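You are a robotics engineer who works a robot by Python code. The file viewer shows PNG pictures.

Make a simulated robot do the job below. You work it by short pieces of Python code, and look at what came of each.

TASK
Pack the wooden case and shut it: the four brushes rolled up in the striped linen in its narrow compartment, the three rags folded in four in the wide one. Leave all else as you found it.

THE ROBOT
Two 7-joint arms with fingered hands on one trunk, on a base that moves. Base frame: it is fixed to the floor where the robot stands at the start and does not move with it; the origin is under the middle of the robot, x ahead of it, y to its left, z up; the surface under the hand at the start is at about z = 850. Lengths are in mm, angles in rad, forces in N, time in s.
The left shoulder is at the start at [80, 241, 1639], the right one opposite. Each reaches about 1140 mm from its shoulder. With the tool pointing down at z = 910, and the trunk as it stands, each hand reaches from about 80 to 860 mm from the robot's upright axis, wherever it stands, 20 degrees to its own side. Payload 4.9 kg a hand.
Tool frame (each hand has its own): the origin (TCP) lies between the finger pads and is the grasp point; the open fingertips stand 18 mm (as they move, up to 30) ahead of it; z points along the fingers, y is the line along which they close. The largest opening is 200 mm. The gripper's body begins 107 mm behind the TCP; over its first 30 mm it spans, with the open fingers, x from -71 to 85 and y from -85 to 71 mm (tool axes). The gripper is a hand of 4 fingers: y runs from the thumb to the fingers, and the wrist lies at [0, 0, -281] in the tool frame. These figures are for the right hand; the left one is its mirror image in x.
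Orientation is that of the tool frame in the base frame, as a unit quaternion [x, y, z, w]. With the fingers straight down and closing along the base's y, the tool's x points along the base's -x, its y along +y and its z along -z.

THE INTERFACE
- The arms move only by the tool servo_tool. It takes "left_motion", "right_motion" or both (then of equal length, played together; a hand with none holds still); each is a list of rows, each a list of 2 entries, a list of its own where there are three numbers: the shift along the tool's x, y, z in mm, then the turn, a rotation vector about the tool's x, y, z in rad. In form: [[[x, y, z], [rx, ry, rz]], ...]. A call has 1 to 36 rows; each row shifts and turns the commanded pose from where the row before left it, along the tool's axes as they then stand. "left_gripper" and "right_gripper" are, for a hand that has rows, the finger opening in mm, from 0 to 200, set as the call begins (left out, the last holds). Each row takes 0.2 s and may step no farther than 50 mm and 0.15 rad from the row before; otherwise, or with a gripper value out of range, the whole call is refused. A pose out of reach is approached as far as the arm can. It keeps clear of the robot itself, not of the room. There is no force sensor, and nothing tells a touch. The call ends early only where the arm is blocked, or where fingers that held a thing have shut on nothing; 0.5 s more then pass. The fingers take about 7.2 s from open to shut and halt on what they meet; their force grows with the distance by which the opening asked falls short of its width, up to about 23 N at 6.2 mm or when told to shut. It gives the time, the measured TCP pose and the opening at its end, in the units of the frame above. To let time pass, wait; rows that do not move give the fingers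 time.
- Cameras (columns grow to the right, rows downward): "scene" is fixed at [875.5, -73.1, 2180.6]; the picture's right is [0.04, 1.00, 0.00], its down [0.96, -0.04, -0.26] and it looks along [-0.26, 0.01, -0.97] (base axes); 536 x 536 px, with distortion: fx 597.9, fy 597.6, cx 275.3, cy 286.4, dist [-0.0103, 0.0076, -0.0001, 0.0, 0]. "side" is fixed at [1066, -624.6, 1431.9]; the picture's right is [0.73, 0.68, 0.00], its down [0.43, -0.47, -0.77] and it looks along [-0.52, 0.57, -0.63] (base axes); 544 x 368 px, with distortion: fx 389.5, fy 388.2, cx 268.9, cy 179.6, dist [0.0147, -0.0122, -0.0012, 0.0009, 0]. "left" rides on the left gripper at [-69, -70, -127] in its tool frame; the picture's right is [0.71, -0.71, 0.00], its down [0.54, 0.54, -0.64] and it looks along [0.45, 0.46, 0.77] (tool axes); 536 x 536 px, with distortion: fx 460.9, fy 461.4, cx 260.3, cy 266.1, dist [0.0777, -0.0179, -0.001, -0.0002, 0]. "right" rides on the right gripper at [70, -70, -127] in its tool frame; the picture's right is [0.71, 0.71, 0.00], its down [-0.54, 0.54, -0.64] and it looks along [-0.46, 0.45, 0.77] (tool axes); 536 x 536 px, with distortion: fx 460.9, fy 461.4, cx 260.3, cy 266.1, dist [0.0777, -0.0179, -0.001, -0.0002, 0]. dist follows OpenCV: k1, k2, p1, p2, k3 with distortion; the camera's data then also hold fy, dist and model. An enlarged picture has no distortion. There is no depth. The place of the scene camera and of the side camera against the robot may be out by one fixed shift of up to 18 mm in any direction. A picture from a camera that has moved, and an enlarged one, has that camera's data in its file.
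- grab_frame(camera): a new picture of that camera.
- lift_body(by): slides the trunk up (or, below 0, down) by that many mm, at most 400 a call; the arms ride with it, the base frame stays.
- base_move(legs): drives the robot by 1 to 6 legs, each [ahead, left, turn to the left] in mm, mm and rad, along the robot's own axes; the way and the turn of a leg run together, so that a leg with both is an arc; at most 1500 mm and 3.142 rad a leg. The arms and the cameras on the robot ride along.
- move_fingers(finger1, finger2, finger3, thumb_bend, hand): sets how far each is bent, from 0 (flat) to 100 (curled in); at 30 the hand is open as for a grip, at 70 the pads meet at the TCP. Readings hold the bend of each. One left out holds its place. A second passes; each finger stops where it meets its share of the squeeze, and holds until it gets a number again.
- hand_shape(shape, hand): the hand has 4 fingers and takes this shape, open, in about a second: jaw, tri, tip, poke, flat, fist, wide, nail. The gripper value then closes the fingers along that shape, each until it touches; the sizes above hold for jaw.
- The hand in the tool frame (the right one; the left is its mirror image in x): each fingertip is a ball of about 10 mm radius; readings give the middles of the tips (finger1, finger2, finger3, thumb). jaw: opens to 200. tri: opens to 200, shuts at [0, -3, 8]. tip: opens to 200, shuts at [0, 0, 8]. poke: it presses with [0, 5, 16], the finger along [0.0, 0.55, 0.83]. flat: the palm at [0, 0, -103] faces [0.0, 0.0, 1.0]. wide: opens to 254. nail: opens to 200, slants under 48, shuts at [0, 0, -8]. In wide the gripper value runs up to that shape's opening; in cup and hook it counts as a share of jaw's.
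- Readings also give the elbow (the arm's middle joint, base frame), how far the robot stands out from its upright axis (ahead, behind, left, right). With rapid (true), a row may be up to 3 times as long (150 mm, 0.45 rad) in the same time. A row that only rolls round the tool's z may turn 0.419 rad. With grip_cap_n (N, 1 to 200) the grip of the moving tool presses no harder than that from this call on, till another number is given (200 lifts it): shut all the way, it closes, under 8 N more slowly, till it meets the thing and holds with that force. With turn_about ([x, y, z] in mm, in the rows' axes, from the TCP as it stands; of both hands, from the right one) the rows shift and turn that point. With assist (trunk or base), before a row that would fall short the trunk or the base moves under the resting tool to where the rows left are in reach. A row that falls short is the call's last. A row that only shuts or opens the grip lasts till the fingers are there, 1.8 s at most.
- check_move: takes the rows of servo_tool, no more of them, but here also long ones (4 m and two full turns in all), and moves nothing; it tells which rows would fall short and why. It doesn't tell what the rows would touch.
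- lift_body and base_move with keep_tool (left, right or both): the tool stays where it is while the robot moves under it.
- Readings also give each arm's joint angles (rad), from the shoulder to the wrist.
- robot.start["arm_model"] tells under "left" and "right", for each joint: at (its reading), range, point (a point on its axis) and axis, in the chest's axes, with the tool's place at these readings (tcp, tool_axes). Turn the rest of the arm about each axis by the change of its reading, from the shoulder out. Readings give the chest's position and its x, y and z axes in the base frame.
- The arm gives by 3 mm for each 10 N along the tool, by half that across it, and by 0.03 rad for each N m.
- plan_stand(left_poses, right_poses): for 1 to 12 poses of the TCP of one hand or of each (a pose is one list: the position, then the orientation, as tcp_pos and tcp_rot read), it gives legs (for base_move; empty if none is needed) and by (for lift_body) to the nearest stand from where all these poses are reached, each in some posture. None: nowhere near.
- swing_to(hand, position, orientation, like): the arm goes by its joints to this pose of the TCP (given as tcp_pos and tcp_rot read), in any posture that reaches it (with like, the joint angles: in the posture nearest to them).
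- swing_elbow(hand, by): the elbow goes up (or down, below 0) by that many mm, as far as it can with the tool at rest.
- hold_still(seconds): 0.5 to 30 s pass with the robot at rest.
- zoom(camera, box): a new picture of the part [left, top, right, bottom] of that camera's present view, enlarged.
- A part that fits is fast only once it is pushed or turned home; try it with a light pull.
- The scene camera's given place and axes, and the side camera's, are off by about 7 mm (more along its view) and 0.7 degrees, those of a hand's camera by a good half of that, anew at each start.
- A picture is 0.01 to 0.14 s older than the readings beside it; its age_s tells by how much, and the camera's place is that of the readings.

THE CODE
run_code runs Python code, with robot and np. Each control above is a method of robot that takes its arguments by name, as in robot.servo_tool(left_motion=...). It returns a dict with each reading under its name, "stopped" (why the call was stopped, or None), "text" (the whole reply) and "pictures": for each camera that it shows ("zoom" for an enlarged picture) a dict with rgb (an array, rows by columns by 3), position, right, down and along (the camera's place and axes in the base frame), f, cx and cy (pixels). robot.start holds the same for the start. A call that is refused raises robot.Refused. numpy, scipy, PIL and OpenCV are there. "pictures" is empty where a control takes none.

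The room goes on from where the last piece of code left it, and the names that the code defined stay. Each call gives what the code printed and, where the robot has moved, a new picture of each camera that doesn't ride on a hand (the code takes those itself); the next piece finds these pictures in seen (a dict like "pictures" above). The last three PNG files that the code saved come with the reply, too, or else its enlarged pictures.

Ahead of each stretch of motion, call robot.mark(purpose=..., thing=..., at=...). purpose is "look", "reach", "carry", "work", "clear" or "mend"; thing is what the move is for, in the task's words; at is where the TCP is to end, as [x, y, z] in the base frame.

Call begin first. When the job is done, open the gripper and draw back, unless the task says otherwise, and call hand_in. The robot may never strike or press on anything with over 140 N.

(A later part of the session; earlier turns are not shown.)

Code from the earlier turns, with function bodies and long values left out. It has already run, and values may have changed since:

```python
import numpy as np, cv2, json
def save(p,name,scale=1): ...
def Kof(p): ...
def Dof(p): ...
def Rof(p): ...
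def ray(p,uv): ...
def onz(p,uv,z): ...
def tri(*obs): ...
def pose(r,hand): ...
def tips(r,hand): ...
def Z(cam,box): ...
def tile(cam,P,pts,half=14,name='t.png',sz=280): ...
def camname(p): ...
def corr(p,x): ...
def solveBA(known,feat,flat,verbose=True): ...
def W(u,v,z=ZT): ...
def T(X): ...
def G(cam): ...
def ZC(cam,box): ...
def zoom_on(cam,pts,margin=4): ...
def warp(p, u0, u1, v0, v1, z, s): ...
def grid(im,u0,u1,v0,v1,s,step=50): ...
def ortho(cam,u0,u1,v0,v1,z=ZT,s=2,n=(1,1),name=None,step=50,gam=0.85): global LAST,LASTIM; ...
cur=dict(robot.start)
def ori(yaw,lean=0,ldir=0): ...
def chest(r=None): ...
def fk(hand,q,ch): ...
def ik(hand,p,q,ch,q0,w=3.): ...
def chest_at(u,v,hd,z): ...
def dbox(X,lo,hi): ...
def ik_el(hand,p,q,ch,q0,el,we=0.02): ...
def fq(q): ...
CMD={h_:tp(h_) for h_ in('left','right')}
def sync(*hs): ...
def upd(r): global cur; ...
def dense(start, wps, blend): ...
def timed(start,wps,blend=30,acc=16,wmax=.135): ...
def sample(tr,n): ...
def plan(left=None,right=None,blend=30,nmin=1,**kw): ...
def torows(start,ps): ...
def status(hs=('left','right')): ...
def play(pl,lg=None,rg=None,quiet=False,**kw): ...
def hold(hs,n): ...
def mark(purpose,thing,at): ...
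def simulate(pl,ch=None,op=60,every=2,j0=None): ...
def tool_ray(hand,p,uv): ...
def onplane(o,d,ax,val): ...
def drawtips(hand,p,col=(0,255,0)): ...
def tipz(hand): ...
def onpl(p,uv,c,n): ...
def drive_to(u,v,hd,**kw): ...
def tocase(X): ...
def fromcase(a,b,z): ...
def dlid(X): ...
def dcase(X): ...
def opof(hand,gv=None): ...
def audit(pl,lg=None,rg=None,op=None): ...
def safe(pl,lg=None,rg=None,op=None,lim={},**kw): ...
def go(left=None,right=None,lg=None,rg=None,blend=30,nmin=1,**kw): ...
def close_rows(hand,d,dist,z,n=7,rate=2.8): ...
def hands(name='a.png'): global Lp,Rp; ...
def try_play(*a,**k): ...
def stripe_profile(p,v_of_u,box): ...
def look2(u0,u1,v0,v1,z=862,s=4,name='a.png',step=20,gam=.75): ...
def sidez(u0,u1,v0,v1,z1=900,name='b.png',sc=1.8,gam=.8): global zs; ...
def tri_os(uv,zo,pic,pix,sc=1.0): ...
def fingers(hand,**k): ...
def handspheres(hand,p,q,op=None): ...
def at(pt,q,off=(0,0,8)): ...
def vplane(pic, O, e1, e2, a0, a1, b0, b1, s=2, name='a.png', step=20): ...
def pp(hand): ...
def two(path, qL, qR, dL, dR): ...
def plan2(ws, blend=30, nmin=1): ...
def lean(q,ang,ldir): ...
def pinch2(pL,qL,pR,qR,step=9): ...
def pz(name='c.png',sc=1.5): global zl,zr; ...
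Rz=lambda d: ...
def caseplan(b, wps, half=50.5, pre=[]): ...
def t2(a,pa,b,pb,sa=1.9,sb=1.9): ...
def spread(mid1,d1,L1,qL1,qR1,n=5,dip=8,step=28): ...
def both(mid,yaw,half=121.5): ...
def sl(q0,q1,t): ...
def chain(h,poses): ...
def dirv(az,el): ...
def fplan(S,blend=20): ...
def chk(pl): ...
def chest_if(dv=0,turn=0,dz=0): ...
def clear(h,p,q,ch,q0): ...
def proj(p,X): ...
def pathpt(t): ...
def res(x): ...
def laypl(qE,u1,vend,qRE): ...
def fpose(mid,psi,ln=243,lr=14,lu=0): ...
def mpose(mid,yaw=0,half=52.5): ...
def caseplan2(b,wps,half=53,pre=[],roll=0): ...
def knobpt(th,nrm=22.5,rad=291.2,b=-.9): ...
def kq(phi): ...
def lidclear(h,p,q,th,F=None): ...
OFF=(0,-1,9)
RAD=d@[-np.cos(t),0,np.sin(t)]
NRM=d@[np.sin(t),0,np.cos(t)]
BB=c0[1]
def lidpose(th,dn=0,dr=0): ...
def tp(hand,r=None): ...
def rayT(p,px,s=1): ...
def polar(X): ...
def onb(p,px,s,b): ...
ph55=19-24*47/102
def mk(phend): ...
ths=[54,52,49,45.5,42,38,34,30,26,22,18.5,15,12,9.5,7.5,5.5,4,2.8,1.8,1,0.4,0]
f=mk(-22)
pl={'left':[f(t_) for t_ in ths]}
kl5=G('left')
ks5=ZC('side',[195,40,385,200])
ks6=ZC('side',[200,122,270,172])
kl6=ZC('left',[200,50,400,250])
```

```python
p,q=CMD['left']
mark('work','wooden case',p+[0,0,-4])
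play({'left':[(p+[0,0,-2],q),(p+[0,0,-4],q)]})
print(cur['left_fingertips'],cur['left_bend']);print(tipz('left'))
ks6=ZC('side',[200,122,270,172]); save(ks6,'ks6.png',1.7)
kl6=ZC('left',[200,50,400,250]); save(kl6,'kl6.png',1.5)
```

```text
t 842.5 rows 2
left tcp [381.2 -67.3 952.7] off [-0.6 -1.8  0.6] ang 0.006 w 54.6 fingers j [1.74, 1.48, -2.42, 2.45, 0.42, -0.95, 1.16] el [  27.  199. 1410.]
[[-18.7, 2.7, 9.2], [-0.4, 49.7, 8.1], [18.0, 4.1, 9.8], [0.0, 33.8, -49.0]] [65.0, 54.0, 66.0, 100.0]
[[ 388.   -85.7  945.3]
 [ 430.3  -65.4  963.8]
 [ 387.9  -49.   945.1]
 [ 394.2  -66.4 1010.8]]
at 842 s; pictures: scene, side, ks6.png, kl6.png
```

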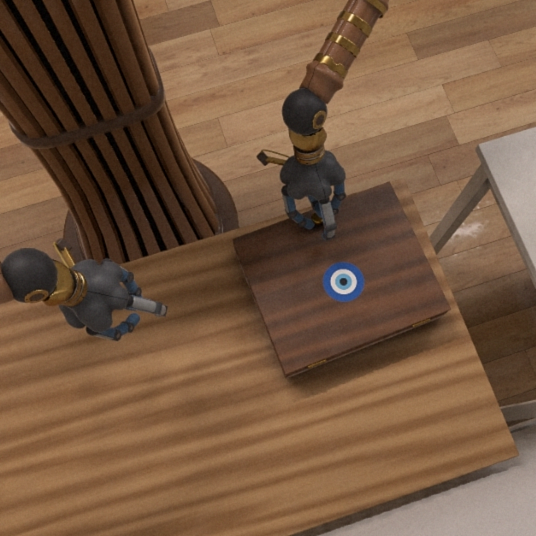

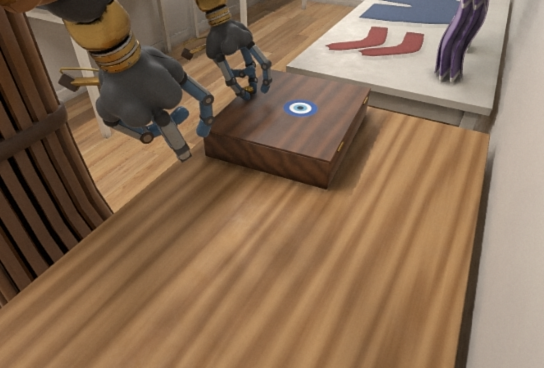

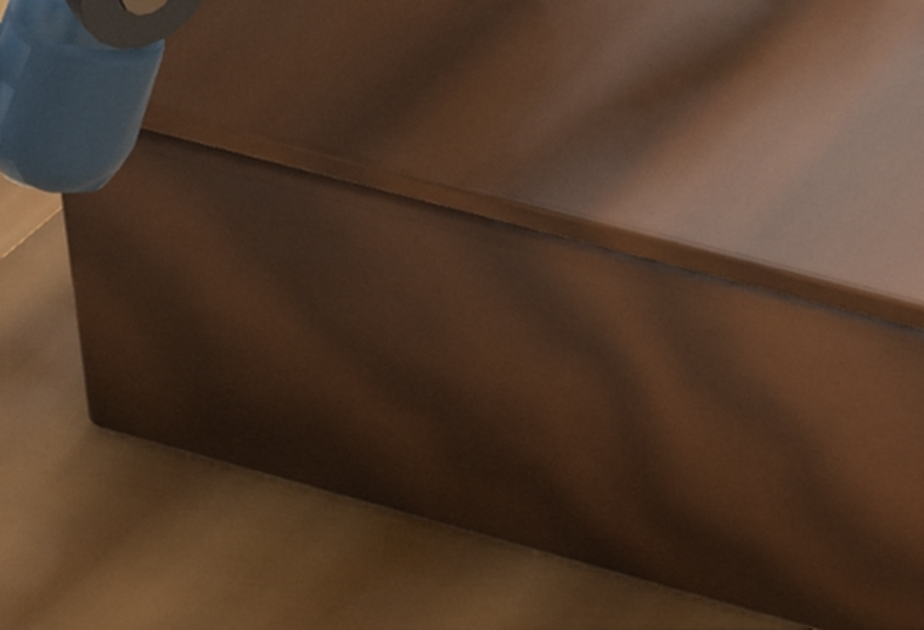

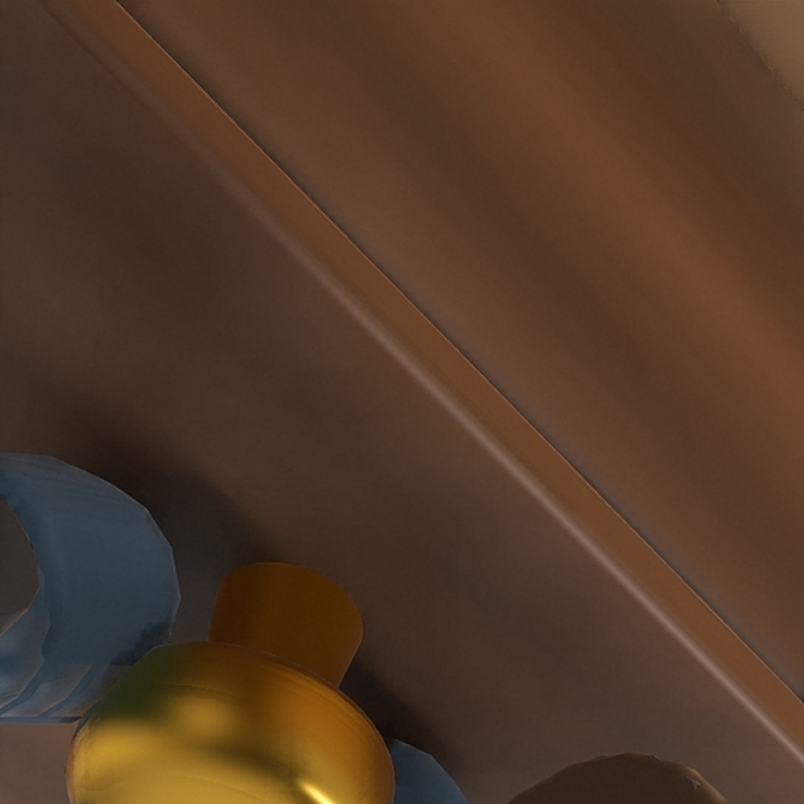

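```python
p,q=CMD['left']
q1=kq(-12);q2=kq(0)
P1=p+[22,8,62];P2=np.array([420.,110,1120])
pl1=plan(left=[(p+[5,0,25],kq(-19),18),(P1,q1,25)],blend=10)
print(audit(pl1));ok=chk(pl1)
keep=CMD['left'];CMD['left']=(P1,q1)
pl2=plan(left=[(P2,q2,25)],nmin=10);CMD['left']=keep
full={'left':pl1['left']+pl2['left']}
print(len(pl1['left']),len(pl2['left']),audit(full));ok2=chk(full)
if ok and ok2:
    mark('clear','wooden case',P2)
    fingers('left',finger1=57,finger3=57)
    tz=tipz('left');print(tz)
    assert np.linalg.norm(tz[0]-tz[2])>62
    play(pl1)
    n=len(pl2['left']);pr,qr=CMD['right']
    s=(1-np.cos(np.linspace(0,np.pi,n+1)[1:]))/2
    pl2['right']=[(pr+np.array([0,-30,50])*s_,qr) for s_ in s]
    print(audit(pl2,lg=120,rg=120))
    play(pl2,lg=120,rg=120)
    print(cur['left_fingertips'],cur['right_fingertips'])
```

```text
{'left': {'lid': 215, 'case': 34, 'table': 96, 'wall': 528, 'ik': 0, 'j': [1.56, 1.68, -2.23, 2.44, 0.89, -0.98, 1.11]}, 'hands': 311}
every row is in reach
4 10 {'left': {'lid': 202, 'case': 34, 'table': 96, 'wall': 500, 'ik': 0, 'j': [1.64, 1.95, -2.05, 2.11, 1.69, -0.98, 0.38]}, 'hands': 311}
every row is in reach
left 843.8 [[-37.1, 1.7, 9.1], [-0.4, 49.7, 8.1], [36.6, 2.8, 9.2], [0.0, 33.8, -49.0]] [59.0, 54.0, 59.0, 98.0] None
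[[ 387.2 -104.2  944.6]
 [ 429.6  -65.4  963.2]
 [ 384.7  -30.6  944.7]
 [ 393.6  -66.6 1010.3]]
t 845.6 rows 4
left tcp [ 403.5  -59.4 1012.3] off [-0.3 -2.  -1.8] ang 0.008 w 64.9 fingers j [1.57, 1.68, -2.24, 2.45, 0.87, -0.96, 1.13] el [ 108.  205. 1504.]
{'left': {'lid': 202, 'case': 92, 'table': 152, 'wall': 500, 'ik': 0, 'j': [1.64, 1.96, -2.06, 2.11, 1.7, -0.97, 0.38]}, 'right': {'lid': 267, 'case': 230, 'table': 189, 'wall': 465, 'ik': 0, 'j': [0.74, 1.7, -1.94, 2.32, 1.32, -0.87, 0.58]}, 'hands': 308}
t 848.2 rows 10
left tcp [ 419.5  108.5 1117.7] off [-0.5 -1.5 -2.3] ang 0.000 w 0.0 fist j [1.66, 1.95, -2.05, 2.12, 1.68, -0.98, 0.38] el [  76.  182. 1627.]
right tcp [ 480.3 -513.6 1107.8] off [ 0.8 -0.9  0.3] ang 0.003 w 0.0 fist j [0.74, 1.7, -1.94, 2.34, 1.31, -0.88, 0.6] el [ 429. -996. 1521.]
[[-8.0, -4.1, -18.9], [0.8, 7.7, -17.5], [8.4, -4.0, -18.8], [-0.3, 8.3, -39.0]] [[-1.1, -8.7, -17.9], [1.0, 4.4, -18.2], [-12.4, -6.4, -16.9], [0.0, 4.2, -39.0]]
at 848 s; pictures: scene, side
```

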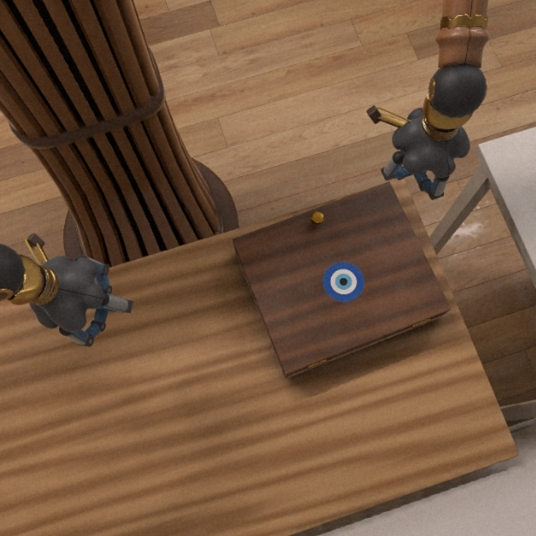

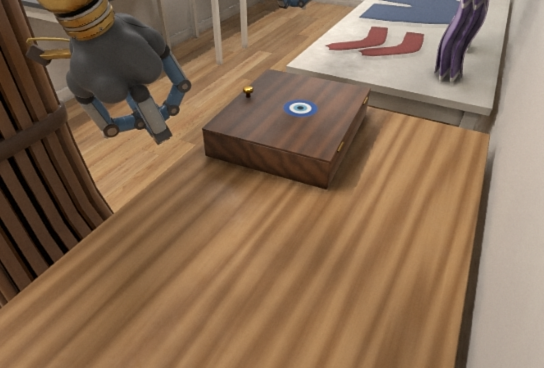

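```python
LIDA=0
mark('clear','wooden case',CMD['left'][0])
upd(robot.hand_shape(shape='jaw',hand='left'))
mark('clear','wooden case',CMD['right'][0])
upd(robot.hand_shape(shape='jaw',hand='right'))
status()
z1=ZC('scene',[215,160,475,400]); save(z1,'z1.png',1.4)
z2=ZC('side',[190,58,390,195]); save(z2,'z2.png',1.7)
s0=robot.start['pictures']['scene']['rgb'];s1=G('scene')['rgb']
save(np.hstack([s0,s1]),'cmp.png',1.3)
```

```text
left tcp [ 419.4  108.3 1117.6] off [-0.6 -1.7 -2.4] ang 0.000 w 198.9 jaw j [1.66, 1.95, -2.05, 2.12, 1.67, -0.98, 0.38] el [  76.  182. 1627.]
right tcp [ 480.4 -513.5 1107.7] off [ 0.8 -0.8  0.2] ang 0.003 w 192.8 jaw j [0.74, 1.7, -1.94, 2.34, 1.31, -0.88, 0.6] el [ 430. -996. 1521.]
at 850 s; pictures: scene, side, z1.png, z2.png, cmp.png
```

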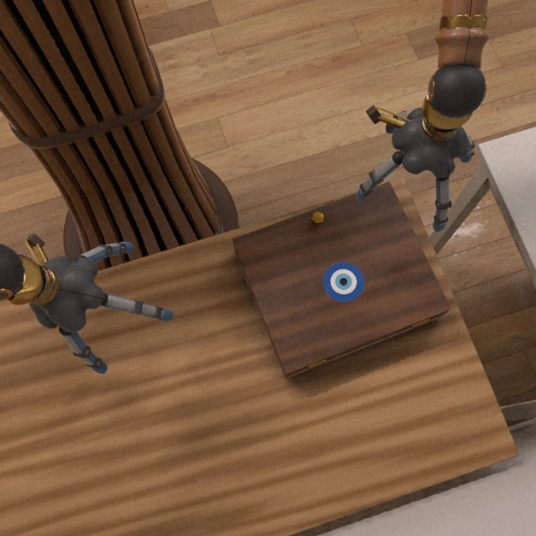

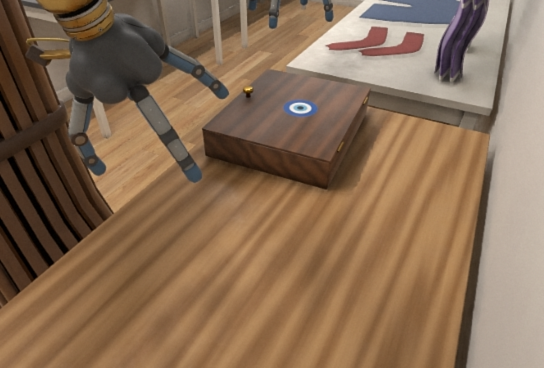

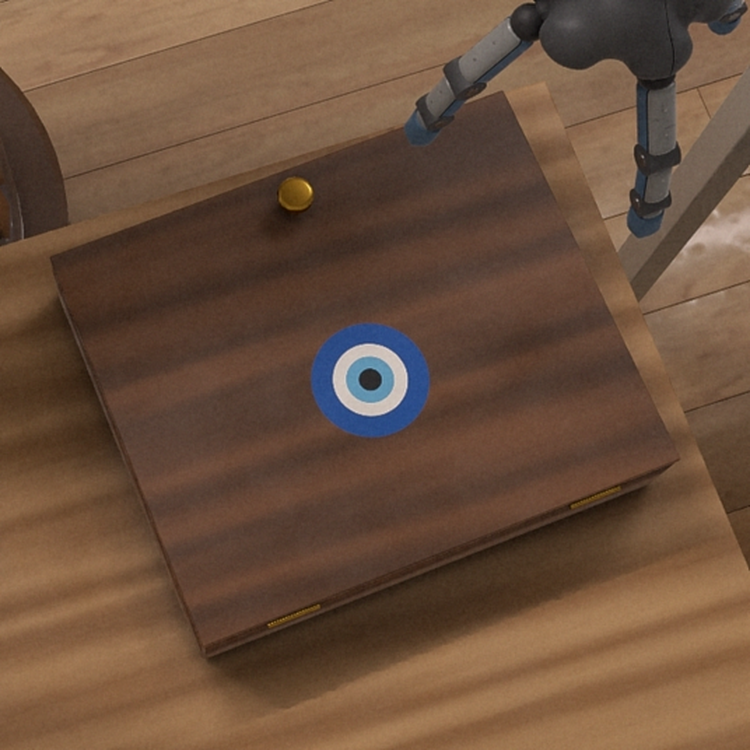

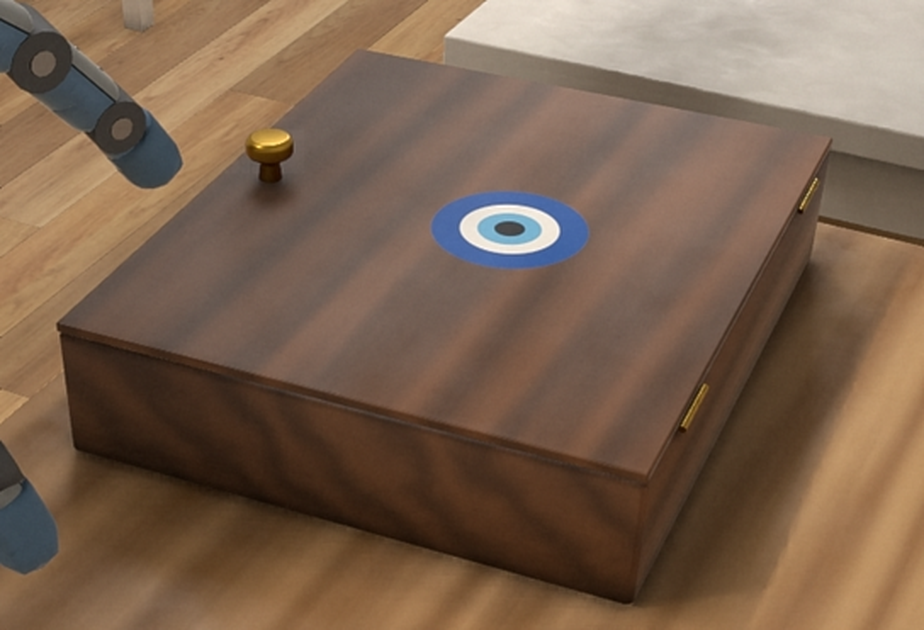

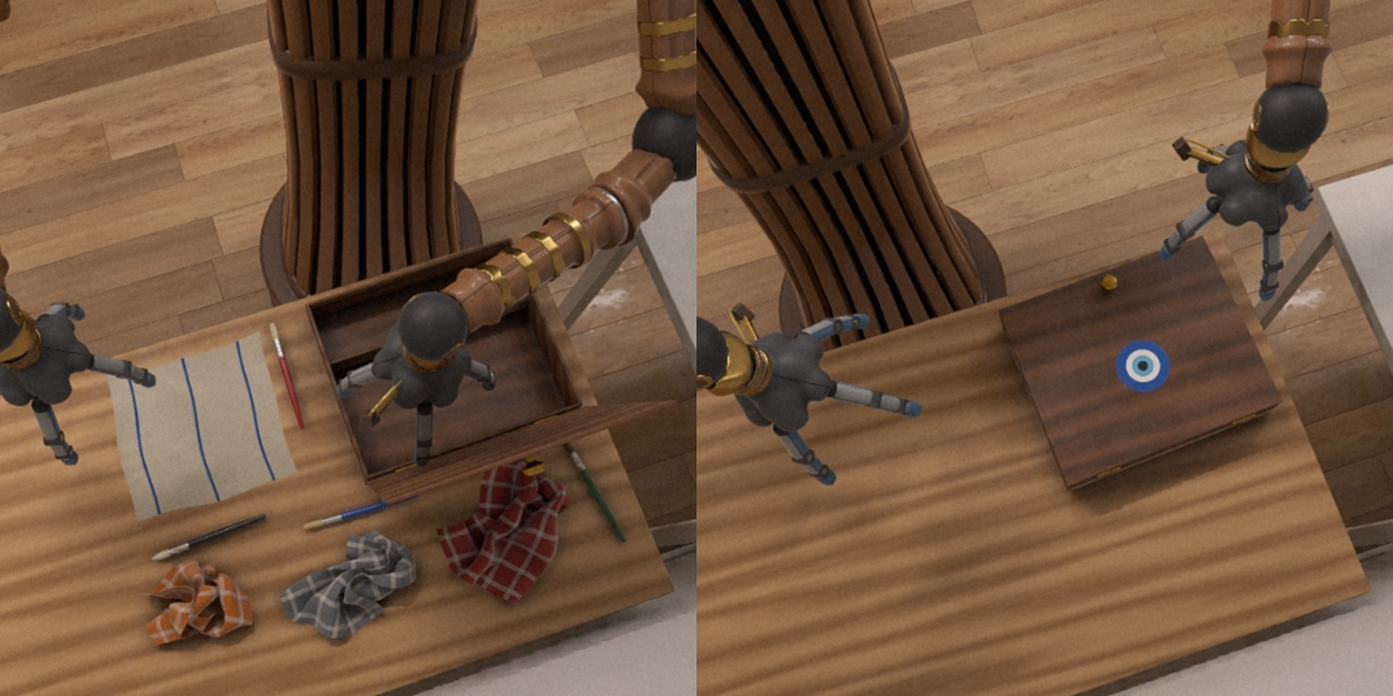

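Request:
hand_in()

```text
Handed in.
```

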